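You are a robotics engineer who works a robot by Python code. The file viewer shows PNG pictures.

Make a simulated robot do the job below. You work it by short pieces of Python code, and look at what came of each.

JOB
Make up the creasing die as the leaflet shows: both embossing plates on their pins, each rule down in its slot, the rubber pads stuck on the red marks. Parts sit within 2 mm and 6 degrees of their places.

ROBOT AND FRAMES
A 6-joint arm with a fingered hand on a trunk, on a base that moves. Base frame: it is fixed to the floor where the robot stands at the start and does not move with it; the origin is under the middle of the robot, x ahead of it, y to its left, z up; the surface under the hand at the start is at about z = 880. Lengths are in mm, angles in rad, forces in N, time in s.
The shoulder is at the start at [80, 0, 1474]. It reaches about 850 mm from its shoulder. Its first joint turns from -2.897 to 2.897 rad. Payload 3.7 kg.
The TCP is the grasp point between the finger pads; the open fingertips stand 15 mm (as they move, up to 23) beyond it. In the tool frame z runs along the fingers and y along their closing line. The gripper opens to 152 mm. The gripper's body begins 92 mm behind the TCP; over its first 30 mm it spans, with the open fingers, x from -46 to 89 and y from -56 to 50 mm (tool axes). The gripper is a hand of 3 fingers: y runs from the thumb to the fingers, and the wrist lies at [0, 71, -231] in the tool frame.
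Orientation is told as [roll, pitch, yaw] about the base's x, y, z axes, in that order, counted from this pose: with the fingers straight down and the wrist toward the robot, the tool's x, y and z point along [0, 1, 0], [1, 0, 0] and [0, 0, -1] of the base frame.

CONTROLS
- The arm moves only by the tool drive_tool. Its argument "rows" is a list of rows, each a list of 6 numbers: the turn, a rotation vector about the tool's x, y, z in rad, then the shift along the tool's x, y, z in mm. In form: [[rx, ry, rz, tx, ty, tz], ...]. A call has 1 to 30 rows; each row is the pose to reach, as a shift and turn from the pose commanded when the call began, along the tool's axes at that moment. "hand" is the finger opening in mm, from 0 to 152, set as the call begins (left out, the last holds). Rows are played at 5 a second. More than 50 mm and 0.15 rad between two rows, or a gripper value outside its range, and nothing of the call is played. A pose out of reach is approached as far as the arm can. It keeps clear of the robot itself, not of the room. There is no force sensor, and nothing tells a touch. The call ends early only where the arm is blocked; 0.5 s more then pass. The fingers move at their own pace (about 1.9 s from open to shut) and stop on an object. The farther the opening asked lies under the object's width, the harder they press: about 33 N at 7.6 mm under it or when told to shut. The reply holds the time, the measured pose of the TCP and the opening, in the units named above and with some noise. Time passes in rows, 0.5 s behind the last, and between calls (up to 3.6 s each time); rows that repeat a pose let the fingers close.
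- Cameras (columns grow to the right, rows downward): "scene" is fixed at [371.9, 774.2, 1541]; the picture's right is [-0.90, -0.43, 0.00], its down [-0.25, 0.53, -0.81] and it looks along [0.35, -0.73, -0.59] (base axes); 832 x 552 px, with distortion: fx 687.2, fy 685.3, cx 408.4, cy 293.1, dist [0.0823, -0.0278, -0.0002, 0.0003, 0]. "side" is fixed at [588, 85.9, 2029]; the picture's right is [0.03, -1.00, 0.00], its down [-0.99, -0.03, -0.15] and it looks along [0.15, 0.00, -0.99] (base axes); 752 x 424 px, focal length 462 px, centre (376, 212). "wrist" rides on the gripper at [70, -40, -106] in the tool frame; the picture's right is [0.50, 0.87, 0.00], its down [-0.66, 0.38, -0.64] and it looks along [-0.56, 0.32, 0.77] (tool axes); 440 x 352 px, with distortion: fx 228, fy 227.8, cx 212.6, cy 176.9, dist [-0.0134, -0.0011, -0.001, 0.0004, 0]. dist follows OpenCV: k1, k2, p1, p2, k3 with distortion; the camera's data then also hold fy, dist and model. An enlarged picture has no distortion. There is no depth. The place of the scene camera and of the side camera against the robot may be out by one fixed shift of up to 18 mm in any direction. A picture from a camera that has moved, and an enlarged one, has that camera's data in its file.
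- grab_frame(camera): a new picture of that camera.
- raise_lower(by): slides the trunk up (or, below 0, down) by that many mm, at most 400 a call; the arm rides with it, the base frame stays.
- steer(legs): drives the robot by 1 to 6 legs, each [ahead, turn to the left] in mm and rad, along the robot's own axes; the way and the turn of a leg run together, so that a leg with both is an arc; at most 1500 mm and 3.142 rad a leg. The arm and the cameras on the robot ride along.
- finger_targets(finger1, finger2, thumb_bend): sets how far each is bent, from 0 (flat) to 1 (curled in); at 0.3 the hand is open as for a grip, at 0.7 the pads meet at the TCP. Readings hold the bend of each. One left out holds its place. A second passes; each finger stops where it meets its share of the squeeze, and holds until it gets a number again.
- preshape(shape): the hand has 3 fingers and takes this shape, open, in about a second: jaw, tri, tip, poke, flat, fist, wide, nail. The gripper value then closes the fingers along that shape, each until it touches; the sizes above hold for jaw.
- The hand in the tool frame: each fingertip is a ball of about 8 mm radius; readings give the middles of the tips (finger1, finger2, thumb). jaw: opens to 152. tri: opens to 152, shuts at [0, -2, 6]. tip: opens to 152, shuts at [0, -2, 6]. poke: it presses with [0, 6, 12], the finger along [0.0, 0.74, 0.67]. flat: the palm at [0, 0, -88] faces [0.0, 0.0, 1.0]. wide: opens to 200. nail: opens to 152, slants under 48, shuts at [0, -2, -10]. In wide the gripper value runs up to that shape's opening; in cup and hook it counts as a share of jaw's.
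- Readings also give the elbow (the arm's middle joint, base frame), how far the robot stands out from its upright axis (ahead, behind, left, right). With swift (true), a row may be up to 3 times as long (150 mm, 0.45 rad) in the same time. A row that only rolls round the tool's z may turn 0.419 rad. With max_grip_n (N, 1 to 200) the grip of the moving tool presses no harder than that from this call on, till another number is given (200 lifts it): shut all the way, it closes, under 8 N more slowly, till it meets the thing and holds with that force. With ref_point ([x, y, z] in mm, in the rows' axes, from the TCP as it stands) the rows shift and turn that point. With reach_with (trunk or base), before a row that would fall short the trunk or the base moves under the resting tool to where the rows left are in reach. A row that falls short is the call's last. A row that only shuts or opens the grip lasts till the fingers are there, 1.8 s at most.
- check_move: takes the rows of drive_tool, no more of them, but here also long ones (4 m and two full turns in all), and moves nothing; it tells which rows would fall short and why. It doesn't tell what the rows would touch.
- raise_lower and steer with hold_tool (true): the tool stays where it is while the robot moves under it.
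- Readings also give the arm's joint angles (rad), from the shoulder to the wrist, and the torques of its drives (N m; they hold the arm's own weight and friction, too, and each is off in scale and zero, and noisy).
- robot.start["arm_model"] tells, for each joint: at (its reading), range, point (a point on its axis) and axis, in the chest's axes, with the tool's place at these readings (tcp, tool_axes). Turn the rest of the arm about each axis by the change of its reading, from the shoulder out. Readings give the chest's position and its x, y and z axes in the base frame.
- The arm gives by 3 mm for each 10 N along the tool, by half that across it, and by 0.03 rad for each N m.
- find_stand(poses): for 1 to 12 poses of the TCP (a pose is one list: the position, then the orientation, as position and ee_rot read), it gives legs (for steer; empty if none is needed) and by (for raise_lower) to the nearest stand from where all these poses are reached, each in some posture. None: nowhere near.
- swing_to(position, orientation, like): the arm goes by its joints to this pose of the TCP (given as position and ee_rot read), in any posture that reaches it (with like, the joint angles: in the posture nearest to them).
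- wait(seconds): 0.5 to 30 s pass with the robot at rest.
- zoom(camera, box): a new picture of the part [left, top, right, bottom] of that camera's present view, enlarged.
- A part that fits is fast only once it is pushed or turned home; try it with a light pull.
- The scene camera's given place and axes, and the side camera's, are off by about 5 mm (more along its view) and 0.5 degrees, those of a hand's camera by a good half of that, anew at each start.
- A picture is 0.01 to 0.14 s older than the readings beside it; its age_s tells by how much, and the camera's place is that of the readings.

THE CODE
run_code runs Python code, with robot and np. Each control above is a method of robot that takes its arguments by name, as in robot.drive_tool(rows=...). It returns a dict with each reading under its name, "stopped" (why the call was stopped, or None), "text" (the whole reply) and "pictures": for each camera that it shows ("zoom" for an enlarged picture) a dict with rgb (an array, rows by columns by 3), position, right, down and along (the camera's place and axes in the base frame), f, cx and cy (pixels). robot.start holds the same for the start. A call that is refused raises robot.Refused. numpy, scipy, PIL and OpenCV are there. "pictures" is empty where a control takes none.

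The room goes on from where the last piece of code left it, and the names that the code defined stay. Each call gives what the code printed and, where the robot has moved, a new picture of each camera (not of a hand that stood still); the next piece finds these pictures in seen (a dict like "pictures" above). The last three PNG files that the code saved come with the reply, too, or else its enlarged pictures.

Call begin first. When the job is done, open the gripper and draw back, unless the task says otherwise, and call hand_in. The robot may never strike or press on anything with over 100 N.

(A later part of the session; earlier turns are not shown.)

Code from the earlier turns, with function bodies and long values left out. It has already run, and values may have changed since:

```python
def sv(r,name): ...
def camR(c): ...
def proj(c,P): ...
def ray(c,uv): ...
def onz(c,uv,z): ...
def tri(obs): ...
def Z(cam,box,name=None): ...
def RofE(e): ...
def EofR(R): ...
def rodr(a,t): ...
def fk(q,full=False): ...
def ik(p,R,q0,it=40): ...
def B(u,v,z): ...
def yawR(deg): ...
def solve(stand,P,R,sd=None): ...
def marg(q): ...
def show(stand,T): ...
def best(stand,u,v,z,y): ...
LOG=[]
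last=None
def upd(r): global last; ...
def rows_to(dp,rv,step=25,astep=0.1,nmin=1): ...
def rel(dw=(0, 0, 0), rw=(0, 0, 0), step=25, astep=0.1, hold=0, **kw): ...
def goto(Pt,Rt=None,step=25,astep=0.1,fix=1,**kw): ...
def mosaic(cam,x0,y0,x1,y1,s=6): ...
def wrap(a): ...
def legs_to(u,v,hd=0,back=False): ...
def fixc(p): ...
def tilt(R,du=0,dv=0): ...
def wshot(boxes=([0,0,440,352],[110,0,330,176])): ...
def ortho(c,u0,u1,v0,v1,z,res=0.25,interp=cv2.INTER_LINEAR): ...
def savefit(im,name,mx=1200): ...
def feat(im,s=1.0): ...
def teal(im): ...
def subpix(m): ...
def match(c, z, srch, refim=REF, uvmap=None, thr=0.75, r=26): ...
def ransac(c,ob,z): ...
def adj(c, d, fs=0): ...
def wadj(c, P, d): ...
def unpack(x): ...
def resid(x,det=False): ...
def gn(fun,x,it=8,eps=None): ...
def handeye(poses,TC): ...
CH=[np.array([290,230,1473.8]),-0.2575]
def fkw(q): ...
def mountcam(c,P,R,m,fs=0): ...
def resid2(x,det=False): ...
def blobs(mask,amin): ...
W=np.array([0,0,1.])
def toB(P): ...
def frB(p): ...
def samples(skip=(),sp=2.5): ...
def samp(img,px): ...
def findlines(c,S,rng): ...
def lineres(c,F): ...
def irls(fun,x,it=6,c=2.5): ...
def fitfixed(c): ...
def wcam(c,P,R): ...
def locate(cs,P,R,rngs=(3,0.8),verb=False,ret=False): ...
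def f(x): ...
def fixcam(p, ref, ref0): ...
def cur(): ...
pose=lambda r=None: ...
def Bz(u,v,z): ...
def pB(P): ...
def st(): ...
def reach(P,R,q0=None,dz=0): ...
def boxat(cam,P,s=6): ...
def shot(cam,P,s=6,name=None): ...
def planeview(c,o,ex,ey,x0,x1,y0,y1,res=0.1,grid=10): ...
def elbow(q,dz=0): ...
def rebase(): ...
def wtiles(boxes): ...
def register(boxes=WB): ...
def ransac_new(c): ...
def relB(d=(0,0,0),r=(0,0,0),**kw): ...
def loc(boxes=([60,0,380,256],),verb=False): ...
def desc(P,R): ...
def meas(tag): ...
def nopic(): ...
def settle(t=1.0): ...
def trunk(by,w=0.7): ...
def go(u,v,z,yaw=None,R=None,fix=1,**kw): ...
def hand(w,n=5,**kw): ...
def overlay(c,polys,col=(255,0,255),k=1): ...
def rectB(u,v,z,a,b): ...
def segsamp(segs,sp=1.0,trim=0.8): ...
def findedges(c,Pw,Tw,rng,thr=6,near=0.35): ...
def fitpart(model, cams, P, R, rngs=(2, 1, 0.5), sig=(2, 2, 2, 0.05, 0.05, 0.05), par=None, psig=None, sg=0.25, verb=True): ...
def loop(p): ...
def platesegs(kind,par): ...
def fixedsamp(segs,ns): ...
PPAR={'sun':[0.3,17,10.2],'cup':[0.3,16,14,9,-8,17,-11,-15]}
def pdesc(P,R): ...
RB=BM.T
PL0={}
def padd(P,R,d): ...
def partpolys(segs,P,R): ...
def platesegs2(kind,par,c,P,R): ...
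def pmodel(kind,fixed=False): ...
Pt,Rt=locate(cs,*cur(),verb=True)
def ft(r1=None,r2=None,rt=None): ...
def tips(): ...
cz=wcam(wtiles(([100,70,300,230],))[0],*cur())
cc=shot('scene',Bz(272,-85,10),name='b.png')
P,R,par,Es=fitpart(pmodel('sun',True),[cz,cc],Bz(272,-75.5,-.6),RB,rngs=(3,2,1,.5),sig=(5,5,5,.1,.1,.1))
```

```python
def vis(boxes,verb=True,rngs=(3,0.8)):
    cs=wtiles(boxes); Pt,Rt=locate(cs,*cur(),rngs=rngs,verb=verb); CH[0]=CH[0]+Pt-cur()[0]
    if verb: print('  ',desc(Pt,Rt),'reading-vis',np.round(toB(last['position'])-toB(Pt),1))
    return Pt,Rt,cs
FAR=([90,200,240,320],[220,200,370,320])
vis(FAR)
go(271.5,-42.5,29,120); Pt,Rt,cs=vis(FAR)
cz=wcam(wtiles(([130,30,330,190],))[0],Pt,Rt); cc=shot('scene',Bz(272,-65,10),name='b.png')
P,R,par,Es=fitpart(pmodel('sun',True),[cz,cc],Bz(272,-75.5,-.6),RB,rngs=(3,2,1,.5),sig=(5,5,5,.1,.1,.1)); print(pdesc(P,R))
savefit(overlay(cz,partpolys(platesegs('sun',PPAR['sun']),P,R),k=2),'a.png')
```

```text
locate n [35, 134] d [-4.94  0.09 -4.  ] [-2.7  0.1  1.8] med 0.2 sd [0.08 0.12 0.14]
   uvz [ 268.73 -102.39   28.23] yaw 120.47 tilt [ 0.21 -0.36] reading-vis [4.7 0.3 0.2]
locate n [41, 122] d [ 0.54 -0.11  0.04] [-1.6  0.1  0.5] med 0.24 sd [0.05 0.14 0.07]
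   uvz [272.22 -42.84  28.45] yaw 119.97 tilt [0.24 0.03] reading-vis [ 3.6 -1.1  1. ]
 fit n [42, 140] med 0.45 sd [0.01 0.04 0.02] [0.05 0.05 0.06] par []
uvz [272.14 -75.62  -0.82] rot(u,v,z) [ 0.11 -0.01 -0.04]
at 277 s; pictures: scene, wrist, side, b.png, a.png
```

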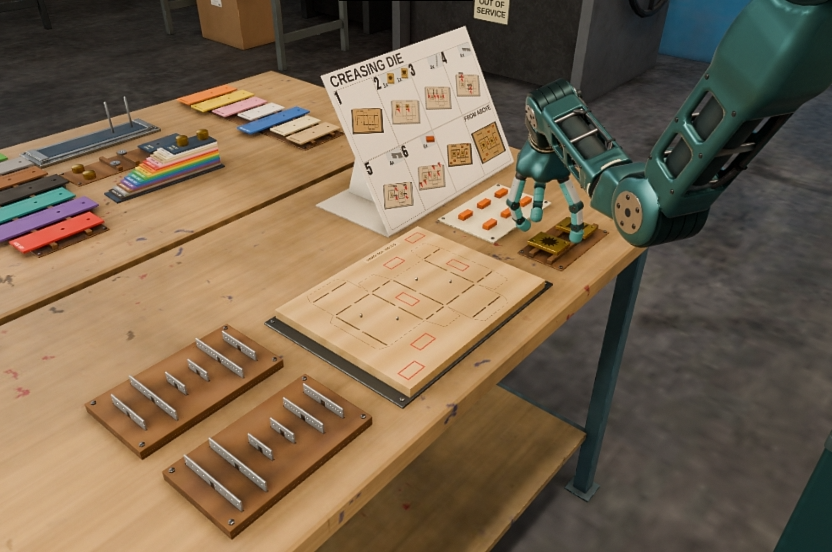

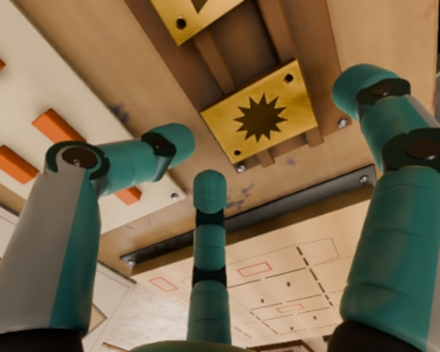

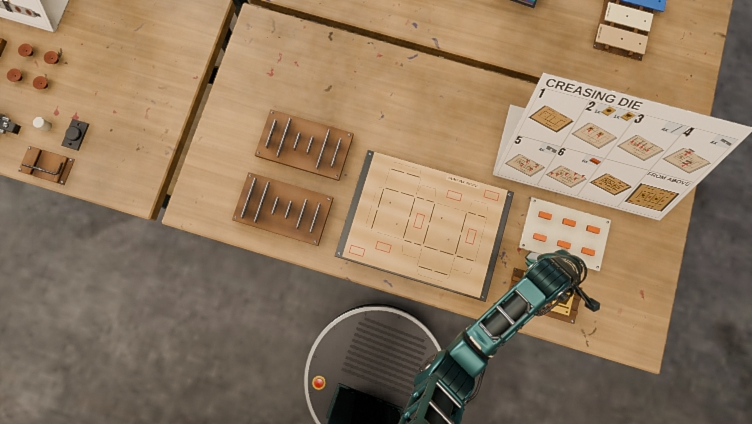

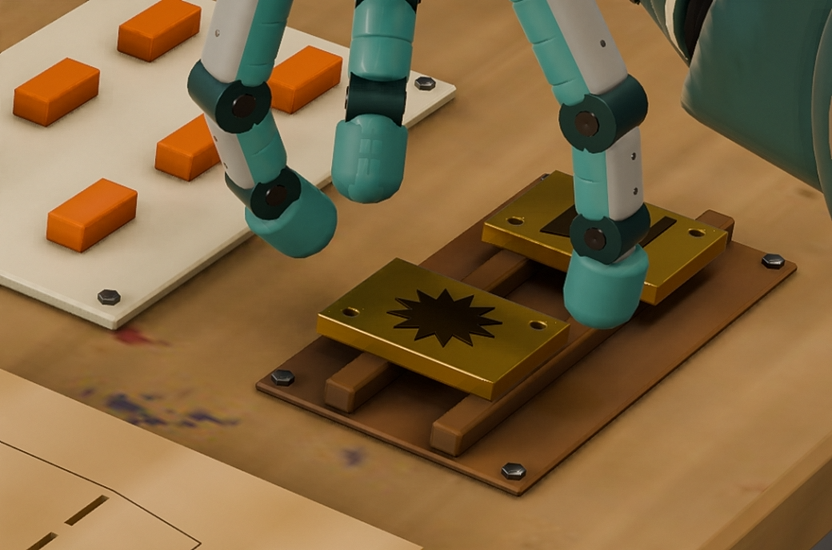

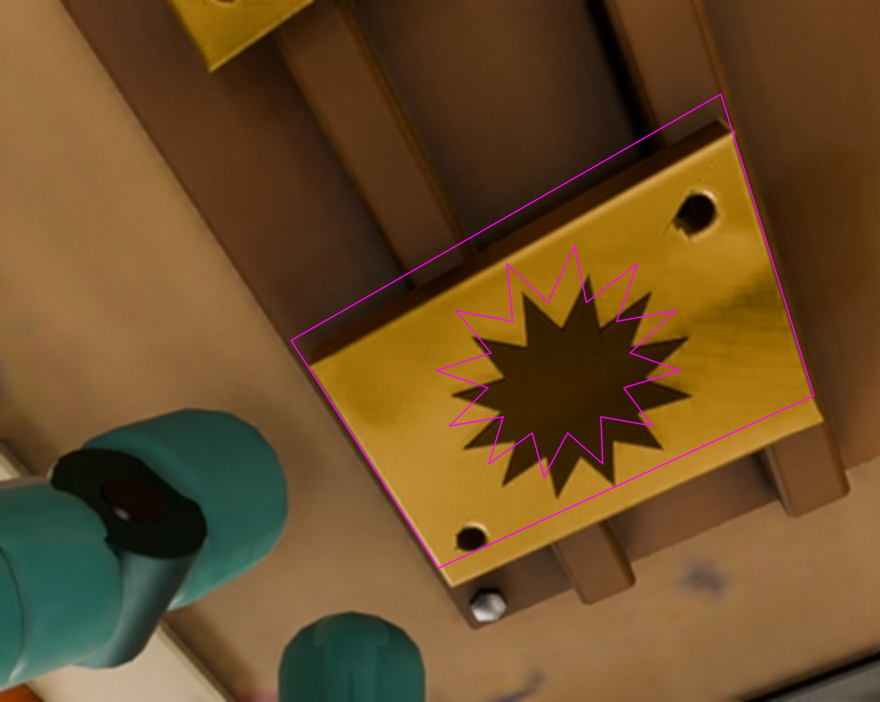

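```python
CH[0][:2]=[242.2956,83.2916]
ZOFF=[0.0]
def cur():
    CH[0][2]=last['chest position'][2]-1.0
    P,R=fkw(last['joint angles']); Pr=np.array(last['position'])-[0.3,-0.3,0.8]
    return np.array([.75*P[0]+.25*Pr[0],.75*P[1]+.25*Pr[1],.5*P[2]+.5*Pr[2]]),R
def handfrom(model,cs,Pp,Rp,verb=True,rngs=(3,1.5,.5)):
    # hand position from a part of known pose
    P0,R0_=cur(); P,R,par,Es=fitpart(model,[wcam(c,P0,R0_) for c in cs],Pp,Rp,rngs=rngs,sig=(2,2,1.5,.002,.002,.003),verb=verb)
    Pt=P0-(P-Pp)
    if verb: print('  hand',np.round(pB(Pt),2),'cur',np.round(pB(P0),2))
    return Pt,R0_
Pp,Rp,par,Es=fitpart(pmodel('sun',True),[cc],Bz(272,-75.5,-.6),RB,rngs=(2,1,.5),sig=(5,5,.001,.0001,.0001,.1)); print(pdesc(Pp,Rp))
st(); Pt,Rt=handfrom(pmodel('sun',True),[cz],Pp,Rp) if False else (None,None)
cs=wtiles(([130,30,330,190],)); Pt,Rt=handfrom(pmodel('sun',True),cs,Pp,Rp); nopic()
```

```text
fit n [140] med 0.44 sd [0.02 0.02 0.  ] [0.01 0.01 0.06] par []
uvz [271.81 -75.81  -0.6 ] rot(u,v,z) [ 0.    0.   -0.05]
t 276.6 uvz [275.98 -43.42  28.11] yaw 119.94 tilt [0.24 0.12] w 72.7 q [0.435, 0.305, 0.0, 1.538, -0.365, -1.239, -2.581] tips [[66.0, 38.3, 7.2], [-16.2, 9.2, 5.8], [0.5, -18.2, 5.9]]
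 fit n [140] med 0.37 sd [0.02 0.04 0.08] [0.09 0.13 0.05] par []
  hand [276.44 -42.97  28.57] cur [275.98 -43.42  28.11]
at 277 s; pictures: n.png
```

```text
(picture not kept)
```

```python
relB((-4.5,0,0)); settle(); cs=wtiles(([130,30,330,190],)); Pt,Rt=handfrom(pmodel('sun',True),cs,Pp,Rp)
trunk(3.3-pB(Pt)[2]); cs=wtiles(([150,50,330,194],)); Pt,Rt=handfrom(pmodel('sun',True),cs,Pp,Rp)
relB((0,-13.5,0),step=3); settle(); st()
cc=shot('scene',Bz(272,-85,5),name='b.png')
Pp,Rp,par,Es=fitpart(pmodel('sun',True),[cc],Bz(272,-85,-.6),RB,rngs=(3,1.5,.5),sig=(5,5,.001,.0001,.0001,.1)); print(pdesc(Pp,Rp))
cs=wtiles(([150,50,330,194],)); Pt,Rt=handfrom(pmodel('sun',True),cs,Pp,Rp)
savefit(overlay(wcam(cs[0],Pt,Rt),partpolys(platesegs('sun',PPAR['sun']),Pp,Rp),k=2),'a.png')
```

```text
fit n [140] med 0.39 sd [0.02 0.04 0.08] [0.09 0.13 0.05] par []
  hand [271.74 -42.73  29.16] cur [271.16 -43.86  28.09]
 fit n [139] med 0.48 sd [0.02 0.03 0.06] [0.08 0.09 0.05] par []
  hand [271.75 -43.38   3.3 ] cur [271.42 -43.57   2.68]
t 282.3 uvz [271.98 -56.72   3.04] yaw 119.82 tilt [0.24 0.09] w 72.2 q [0.442, 0.264, 0.0, 1.59, -0.361, -1.248, -2.59] tips [[66.0, 38.3, 7.2], [-15.1, 8.9, 7.3], [0.1, -17.7, 4.9]]
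 fit n [128] med 0.43 sd [0.02 0.02 0.  ] [0.01 0.01 0.06] par []
uvz [271.69 -85.1   -0.6 ] rot(u,v,z) [ 0.    0.   -0.19]
 fit n [132] med 0.45 sd [0.02 0.04 0.07] [0.09 0.11 0.05] par []
  hand [272.24 -56.07   3.48] cur [271.98 -56.72   3.04]
at 282 s; pictures: scene, wrist, side, b.png, a.png
```

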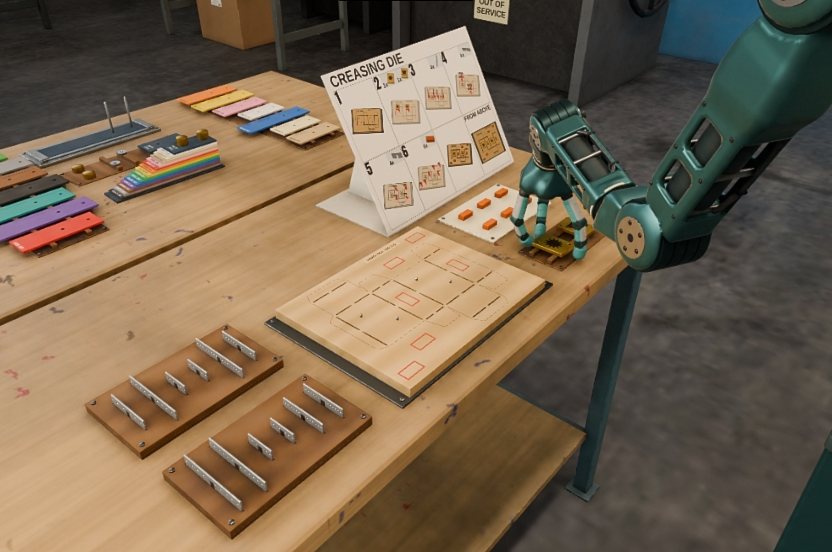

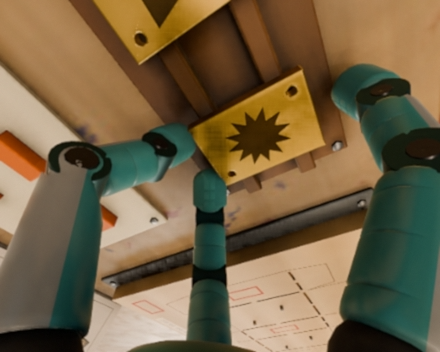

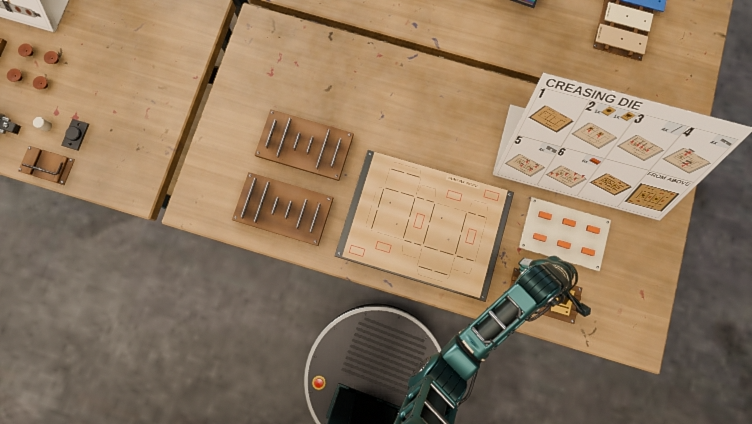

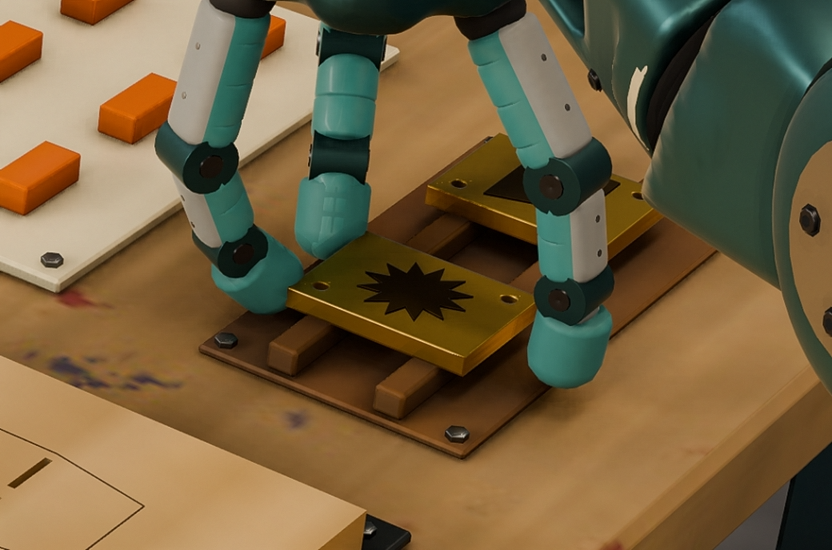

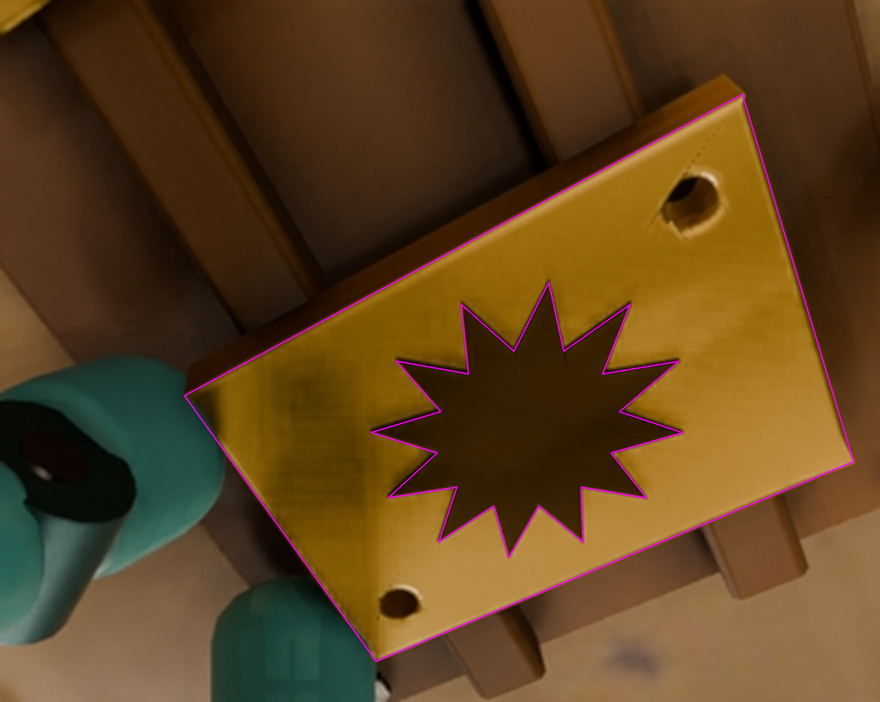

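```python
print(ft(r1=66)); print(ft(r1=60),last['fingertips'])
def inhand(kind,Pg,Rg,boxes=([150,50,330,194],),Pt=None,Rt=None,rngs=(3,1.5,.5),scene=True):
    if Pt is None: Pt,Rt=cur()
    cams=[wcam(c,Pt,Rt) for c in wtiles(boxes)]
    if scene: cams.append(shot('scene',Pg))
    P,R,par,Es=fitpart(pmodel(kind,True),cams,Pg,Rg,rngs=rngs); print(' part',pdesc(P,R),'in tool',np.round(Rt.T@(P-Pt),2)); return P,R,cams
P,R,cams=inhand('sun',Pp,Rp,scene=False)
trunk(10); st()
P,R,cams=inhand('sun',P+10*W,R,scene=False)
savefit(overlay(cams[0],partpolys(platesegs('sun',PPAR['sun']),P,R),k=2),'a.png'); shot('scene',P,name='b.png');
```

```text
[(68.5, 6.7), (17.5, 7.3), (17.7, 4.9)]
[(63.6, 5.7), (17.4, 6.2), (17.7, 4.9)] [[55.2, 31.6, 5.7], [-15.2, 8.5, 6.2], [0.1, -17.7, 4.9]]
 fit n [128] med 0.41 sd [0.02 0.04 0.07] [0.09 0.11 0.06] par []
 part uvz [271.05 -83.64  -0.9 ] rot(u,v,z) [ 0.44  0.29 -0.38] in tool [22.97 14.03  3.61]
t 287.0 uvz [271.78 -57.66  12.05] yaw 119.92 tilt [0.25 0.02] w 58.9 q [0.442, 0.262, 0.0, 1.597, -0.36, -1.253, -2.594] tips [[55.2, 31.6, 5.7], [-15.2, 8.5, 6.2], [0.1, -17.7, 4.9]]
 fit n [128] med 0.42 sd [0.02 0.04 0.07] [0.09 0.11 0.05] par []
 part uvz [271.04 -84.53   8.14] rot(u,v,z) [-0.03  0.18 -0.29] in tool [22.91 14.06  3.9 ]
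at 287 s; pictures: scene, wrist, side, a.png, b.png
```

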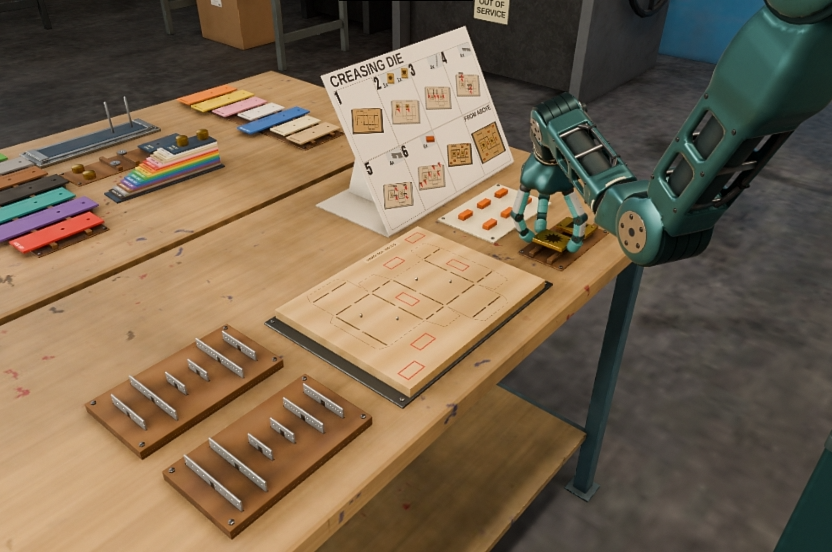

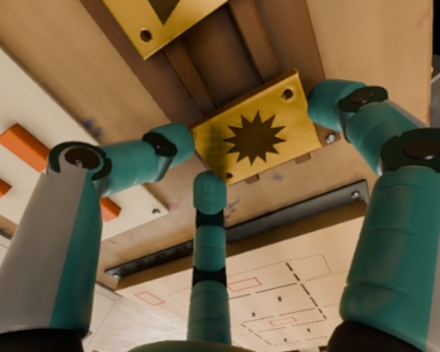

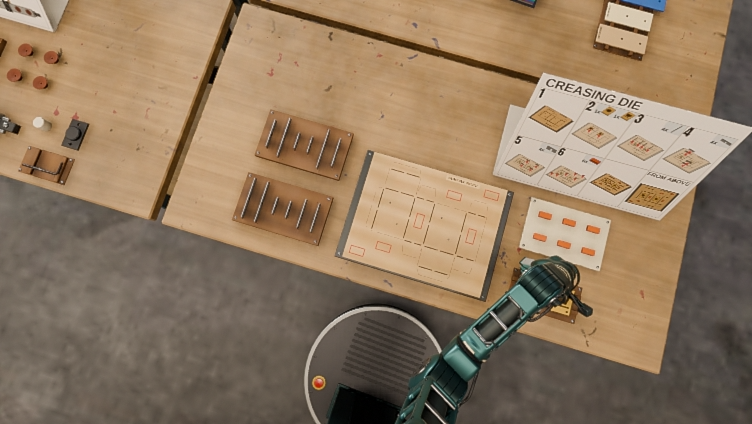

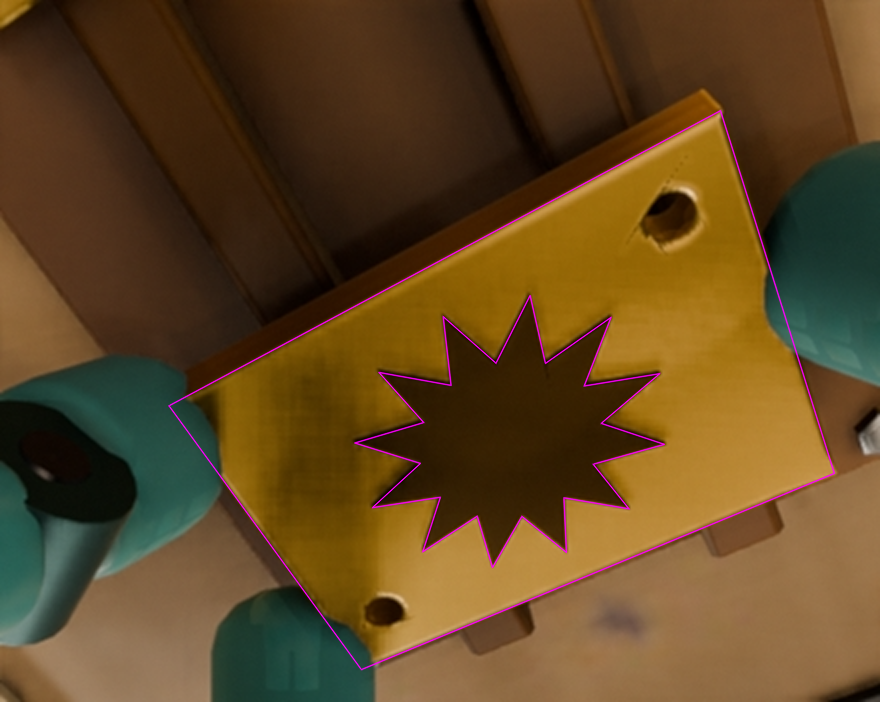

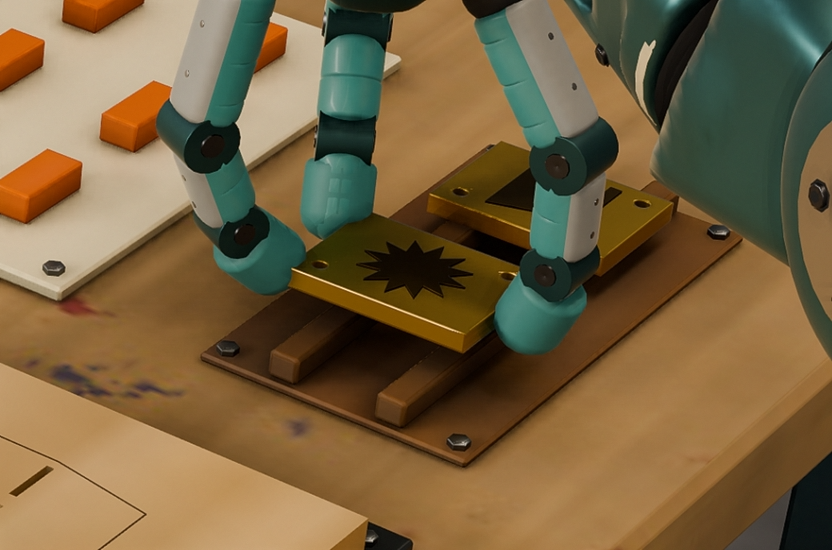

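```python
Pt,Rt=cur(); HP=(Rt.T@(P-Pt),Rt.T@R)
trunk(30); go(150,-20,45,120,fix=0,step=15); go(40.7,26.9,32,120.3,step=15)
WBOX=([60,0,380,256],)
def look(model,boxes,scene=True,sig=(1.5,1.5,1.5,.02,.02,.02),rngs=(1.5,.8,.4),verb=True,wb=None,sg=0.25):
    global HP
    cs=wtiles(wb or WBOX); Pt,Rt=locate(cs,*cur(),verb=verb)
    cams=[wcam(c,Pt,Rt) for c in wtiles(boxes)]; Pg,Rg=Pt+Rt@HP[0],Rt@HP[1]
    if scene: cams.append(shot('scene',Pg))
    P,R,par,Es=fitpart(model,cams,Pg,Rg,rngs=rngs,sig=sig,verb=verb,sg=sg); HP=(Rt.T@(P-Pt),Rt.T@R)
    if verb: print(' hand',desc(Pt,Rt)); print(' part',pdesc(P,R),'in tool',np.round(HP[0],2))
    return Pt,Rt,P,R,cams
Pt,Rt,P,R,cams=look(pmodel('sun',True),([150,50,330,194],))
savefit(overlay(cams[0],partpolys(platesegs('sun',PPAR['sun']),P,R),k=2),'a.png'); savefit(overlay(cams[1],partpolys(platesegs('sun',PPAR['sun']),P,R)),'b.png')
```

```text
locate n [169] d [0.15 1.14 0.68] [-0.1 -0.6  1.5] med 0.16 sd [0.02 0.01 0.02]
 fit n [129, 116] med 0.65 sd [0.01 0.01 0.01] [0.04 0.05 0.03] par []
 hand uvz [41.44 28.87 32.68] yaw 120.44 tilt [-0.04 -0.24]
 part uvz [41.3   1.9  29.45] rot(u,v,z) [-0.96  0.19  0.2 ] in tool [23.17 13.77  3.33]
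at 295 s; pictures: scene, wrist, side, a.png, b.png
```

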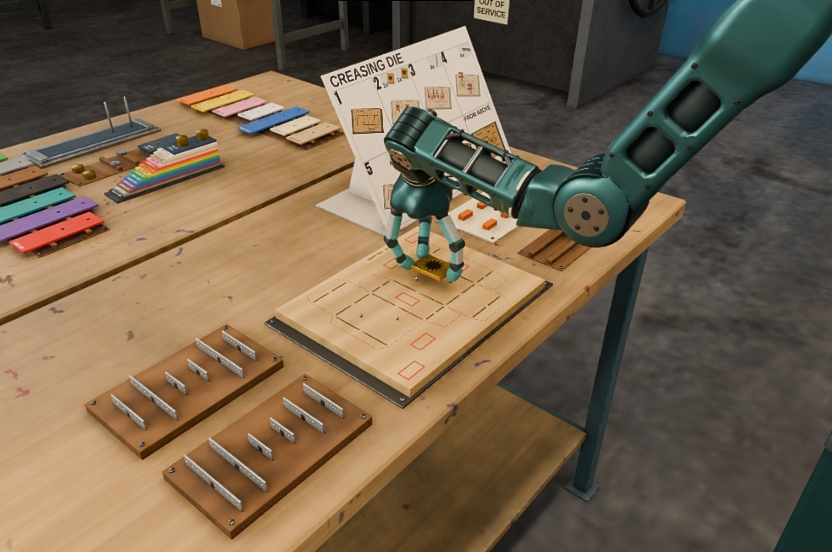

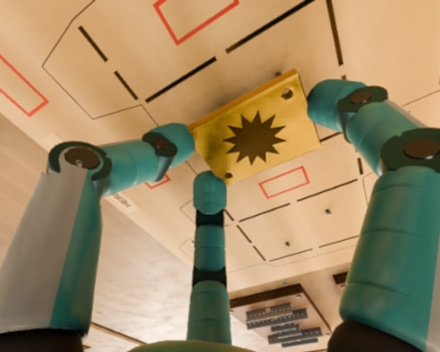

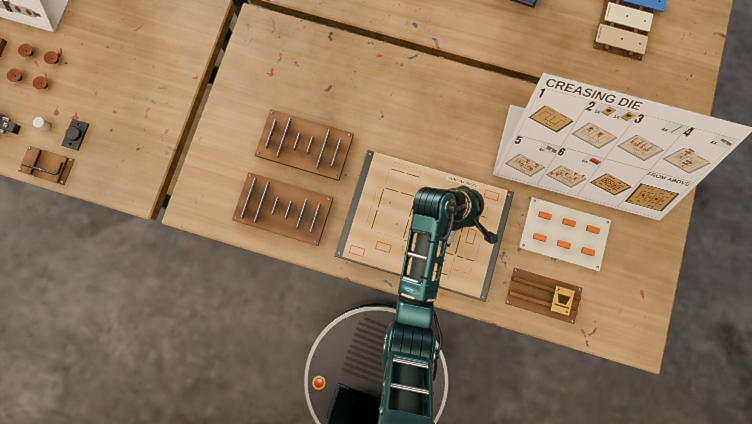

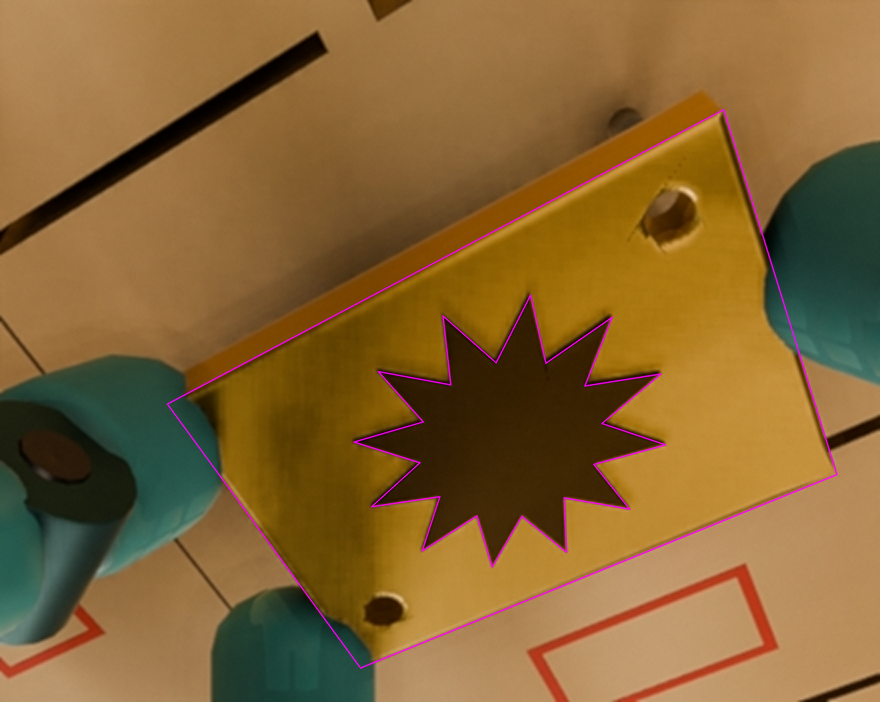

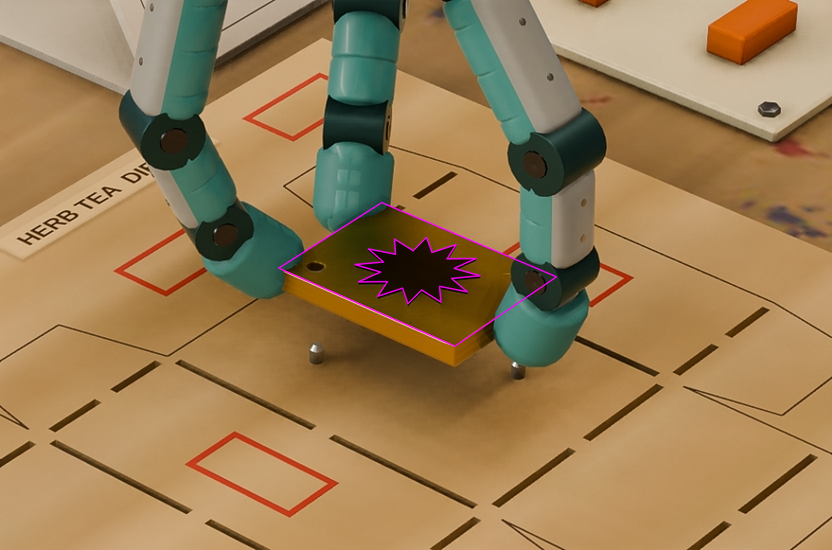

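```python
relB((-1.3,-1.6,-10)); settle()
Pt,Rt,P,R,cams=look(pmodel('sun',True),([150,50,330,194],))
trunk(17-pB(Pt)[2]); Pt,Rt,P,R,cams=look(pmodel('sun',True),([150,50,330,194],))
print(ft(r2=19,rt=19),last['bend']); Pt,Rt,P,R,cams=look(pmodel('sun',True),([150,50,330,194],))
savefit(overlay(cams[1],partpolys(platesegs('sun',PPAR['sun']),P,R)),'b.png')
```

```text
locate n [182] d [-0.11  0.4   0.02] [-0.6 -0.1  1.8] med 0.13 sd [0.02 0.01 0.02]
 fit n [124, 116] med 0.39 sd [0.01 0.01 0.01] [0.05 0.05 0.04] par []
 hand uvz [40.33 26.76 22.43] yaw 120.44 tilt [-0.05 -0.23]
 part uvz [40.19 -0.17 19.17] rot(u,v,z) [-0.86  0.09  0.27] in tool [23.13 13.76  3.37]
locate n [184] d [-0.27  0.61 -0.21] [-0.6 -0.1  1.4] med 0.12 sd [0.02 0.01 0.02]
 fit n [129, 116] med 0.47 sd [0.01 0.01 0.01] [0.05 0.05 0.03] par []
 hand uvz [39.78 27.14 17.06] yaw 120.44 tilt [-0.06 -0.22]
 part uvz [39.62  0.22 13.77] rot(u,v,z) [-0.83  0.03  0.3 ] in tool [23.12 13.78  3.4 ]
[(61.6, 5.8), (20.8, 6.8), (19.7, 5.9)] [0.42, 0.63, 0.64]
locate n [186] d [0.15 0.03 0.69] [-1.8 -0.7  2. ] med 0.12 sd [0.02 0.01 0.02]
 fit n [79, 80] med 2.42 sd [0.01 0.02 0.02] [0.06 0.06 0.05] par []
 hand uvz [40.06 26.4  17.72] yaw 120.41 tilt [-0.04 -0.27]
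 part uvz [40.78  0.51 13.11] rot(u,v,z) [-4.09  0.06 -0.42] in tool [22.67 12.47  4.73]
at 299 s; pictures: scene, wrist, side, b.png
```

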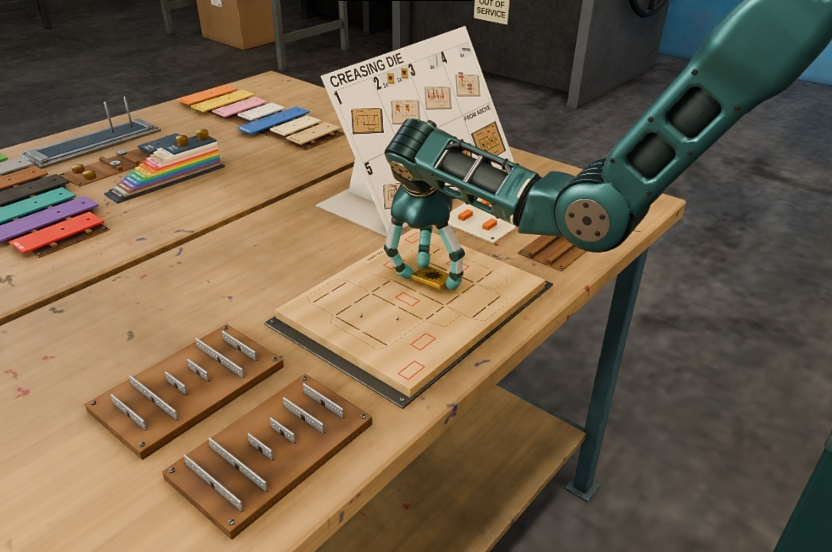

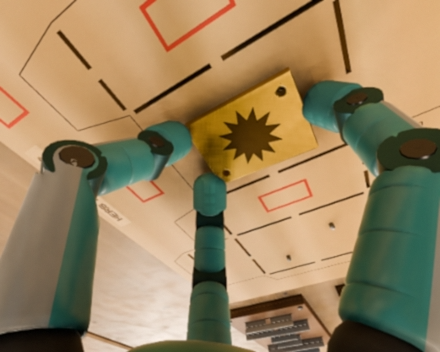

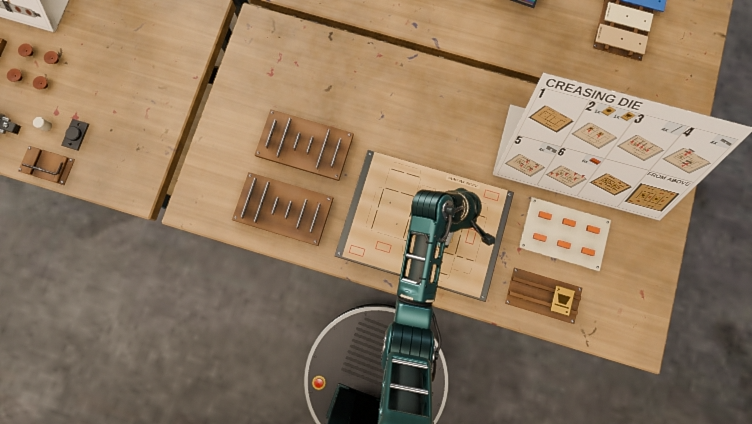

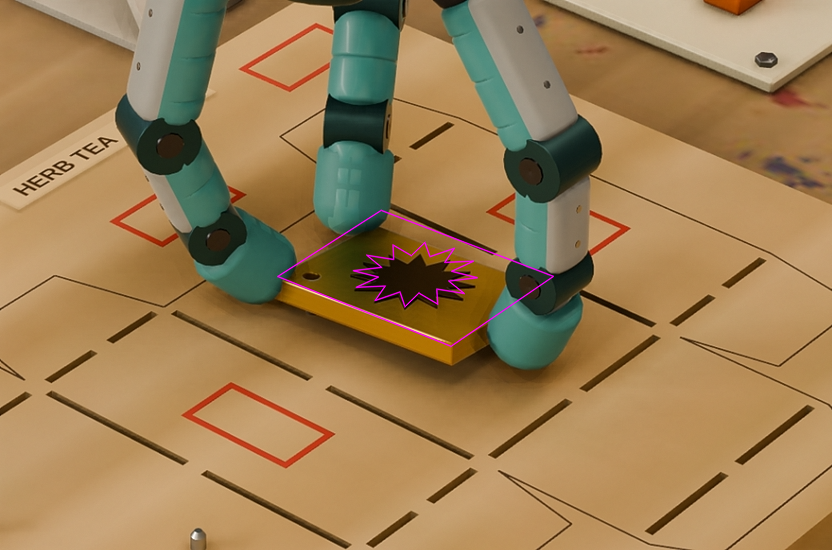

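```python
P,R,par,Es=fitpart(pmodel('sun',True),cams,Bz(40,1.5,11.8),RB,rngs=(3,2,1,.5),sig=(3,3,3,.1,.1,.1)); print(pdesc(P,R)); HP=(Rt.T@(P-Pt),Rt.T@R)
savefit(overlay(cams[0],partpolys(platesegs('sun',PPAR['sun']),P,R),k=2),'a.png'); savefit(overlay(cams[1],partpolys(platesegs('sun',PPAR['sun']),P,R)),'b.png')
```

```text
fit n [130, 119] med 0.41 sd [0.01 0.01 0.01] [0.04 0.05 0.04] par []
uvz [40.41  1.1  11.  ] rot(u,v,z) [-4.18  6.7   1.02]
at 299 s; pictures: a.png, b.png
```

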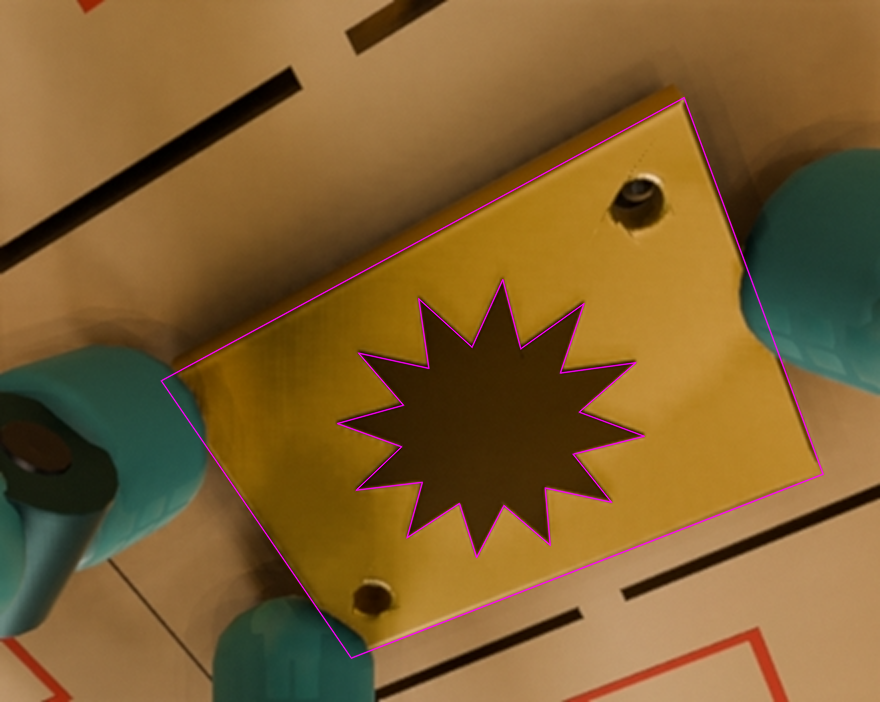

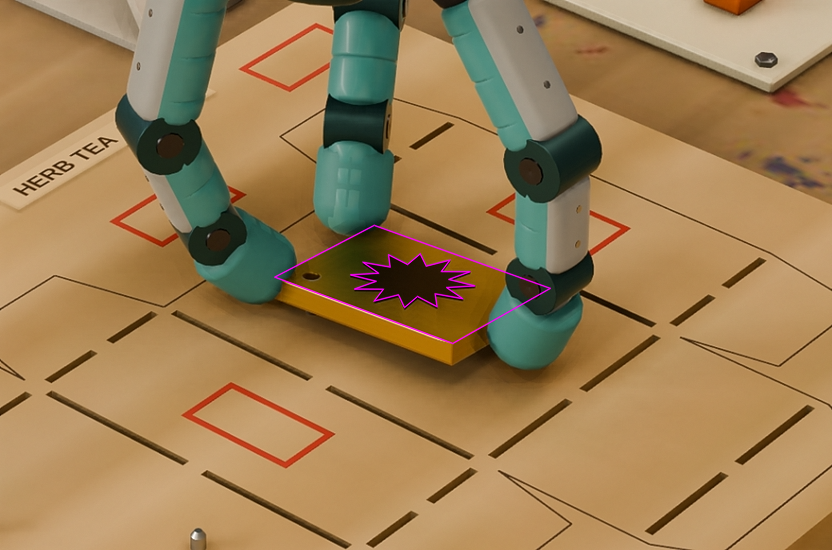

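```python
print(ft(r1=65)); cc=shot('scene',Bz(40,0,8),name='a.png')
print(ft(r1=74,r2=26,rt=26)); cc=shot('scene',Bz(40,0,8))
cs=wtiles(WBOX); Pt,Rt=locate(cs,*cur(),verb=True); cams=[wcam(c,Pt,Rt) for c in wtiles(([150,40,330,184],))]+[cc]
P,R,par,Es=fitpart(pmodel('sun',True),cams,Bz(40,0,7),RB,rngs=(3,2,1,.5),sig=(3,3,3,.1,.1,.1)); print(pdesc(P,R))
savefit(overlay(cams[0],partpolys(platesegs('sun',PPAR['sun']),P,R),k=2),'b.png'); savefit(overlay(cams[1],partpolys(platesegs('sun',PPAR['sun']),P,R)),'c.png')
```

```text
[(65.3, 5.6), (18.2, 6.1), (19.7, 5.9)]
[(75.0, 7.4), (27.6, 5.8), (27.3, 6.1)]
locate n [194] d [-0.43  0.71  0.8 ] [ 0.1 -0.1  2.6] med 0.13 sd [0.02 0.01 0.02]
 fit n [140, 135] med 0.39 sd [0.01 0.01 0.01] [0.05 0.04 0.03] par []
uvz [39.88  0.15  6.49] rot(u,v,z) [ 0.06 -0.15  0.68]
at 302 s; pictures: scene, wrist, side, a.png, b.png, c.png
```

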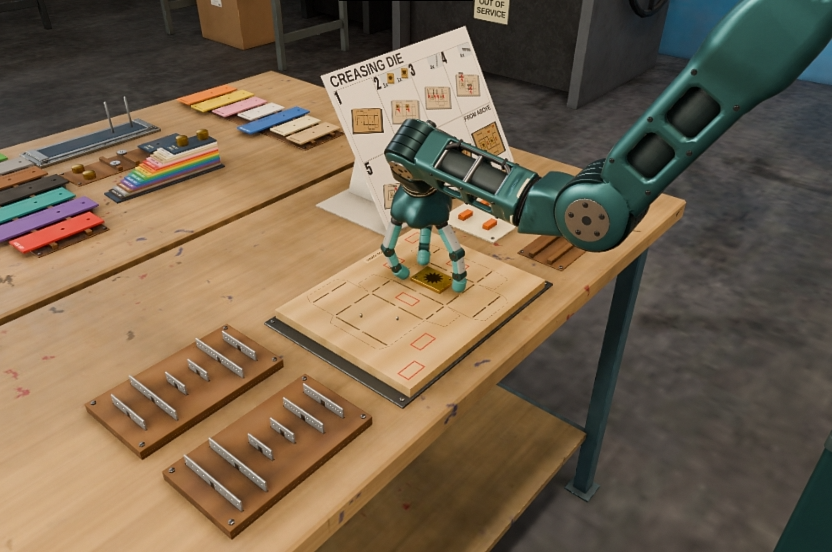

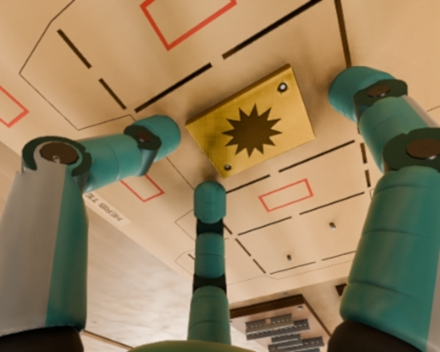

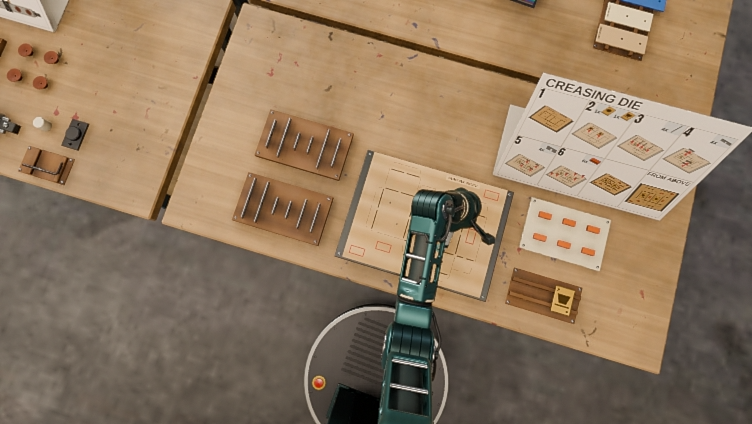

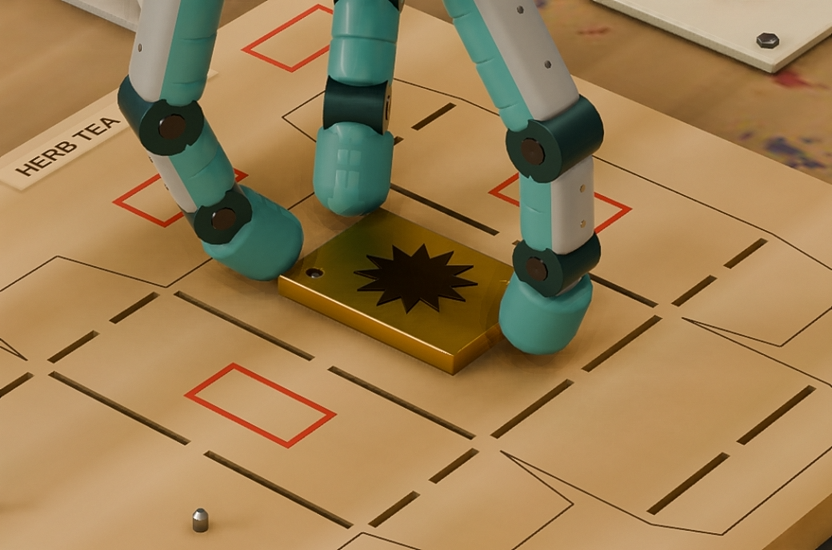

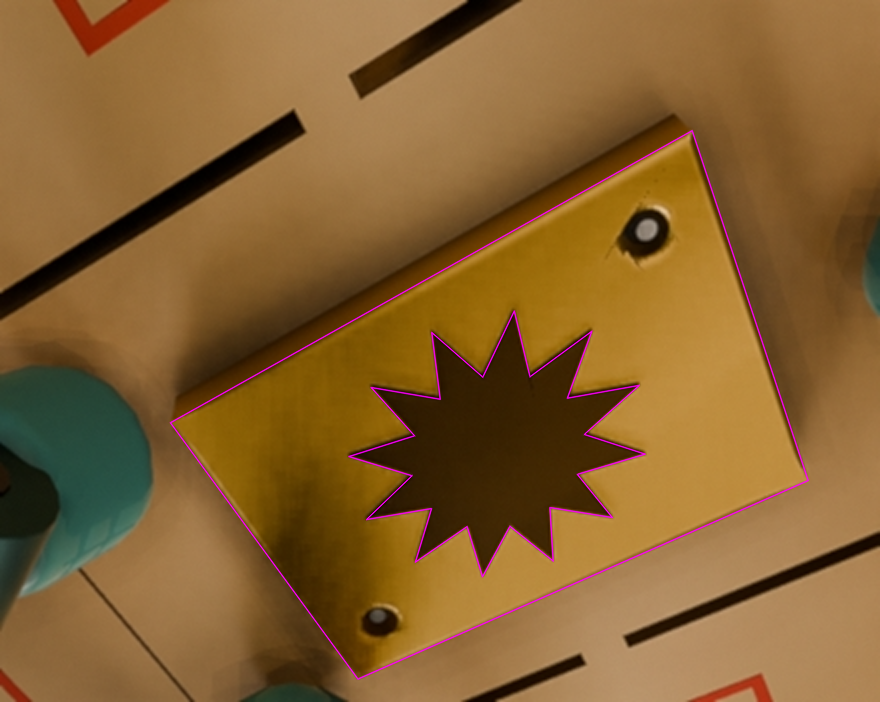

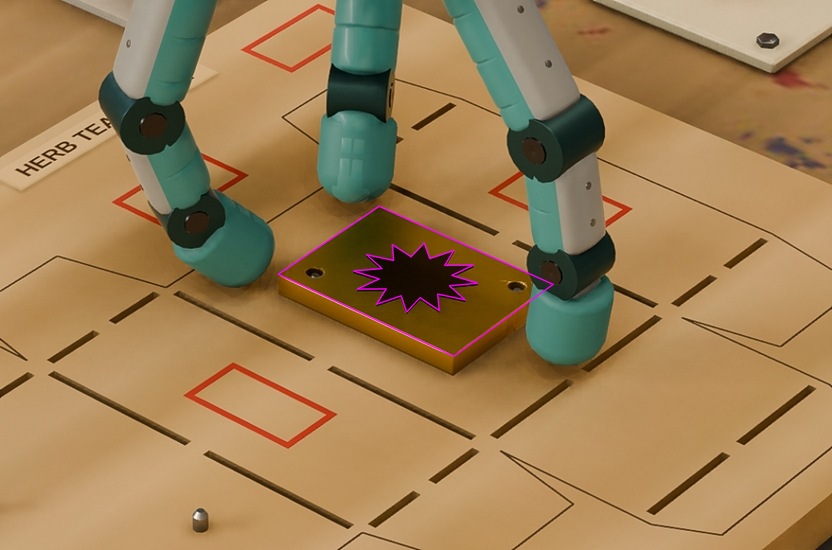

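```python
relB((0,0,22)); settle(); hand(10,n=8); go(40,0,30,120)
Pt,Rt,cs=loc(verb=True); print(desc(Pt,Rt)); z0=pB(Pt)[2]
relB((0,0,15-z0),step=3); settle(); Pt,Rt,cs=loc(); print('pressed',desc(Pt,Rt),tips(),last['joint torques'])
relB((0,0,25)); settle(); print(last['joint torques'])
print(ft(76,17,17))
go(200,-30,45,120,fix=0); go(352,-52,29,120)
cc=shot('scene',Bz(352,-85,5),name='b.png')
Pp,Rp,par,Es=fitpart(pmodel('cup',True),[cc],Bz(352,-85,-.6),RB,rngs=(2,1,.5),sig=(5,5,.001,.0001,.0001,.1)); print(pdesc(Pp,Rp))
cs=wtiles(([130,30,330,190],)); Pt,Rt=handfrom(pmodel('cup',True),cs,Pp,Rp)
savefit(overlay(wcam(cs[0],Pt,Rt),partpolys(platesegs('cup',PPAR['cup']),Pp,Rp),k=2),'a.png')
```

```text
locate n [186] d [-0.13  0.69  0.73] [0.2 0.2 2.7] med 0.15 sd [0.02 0.01 0.02]
uvz [39.13  1.08 30.26] yaw 119.94 tilt [-0.36  0.1 ]
pressed uvz [41.12  0.53 21.04] yaw 119.94 tilt [-0.23  0.36] [(13.7, 6.0), (12.6, 5.7), (13.1, 6.1)] [-1.68, 4.17, -0.88, 2.85, 0.11, 0.5, -0.22]
[-1.03, 7.32, -0.3, 5.16, -0.62, 0.41, -0.32]
[(69.3, 8.2), (17.3, 6.1), (16.7, 5.8)]
 fit n [142] med 0.49 sd [0.02 0.03 0.  ] [0.01 0.01 0.07] par []
uvz [352.37 -84.71  -0.6 ] rot(u,v,z) [0.   0.   0.02]
 fit n [142] med 0.6 sd [0.01 0.04 0.07] [0.1  0.1  0.05] par []
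  hand [353.39 -50.59  28.66] cur [352.41 -51.81  28.86]
at 324 s; pictures: scene, wrist, side, b.png, a.png
```

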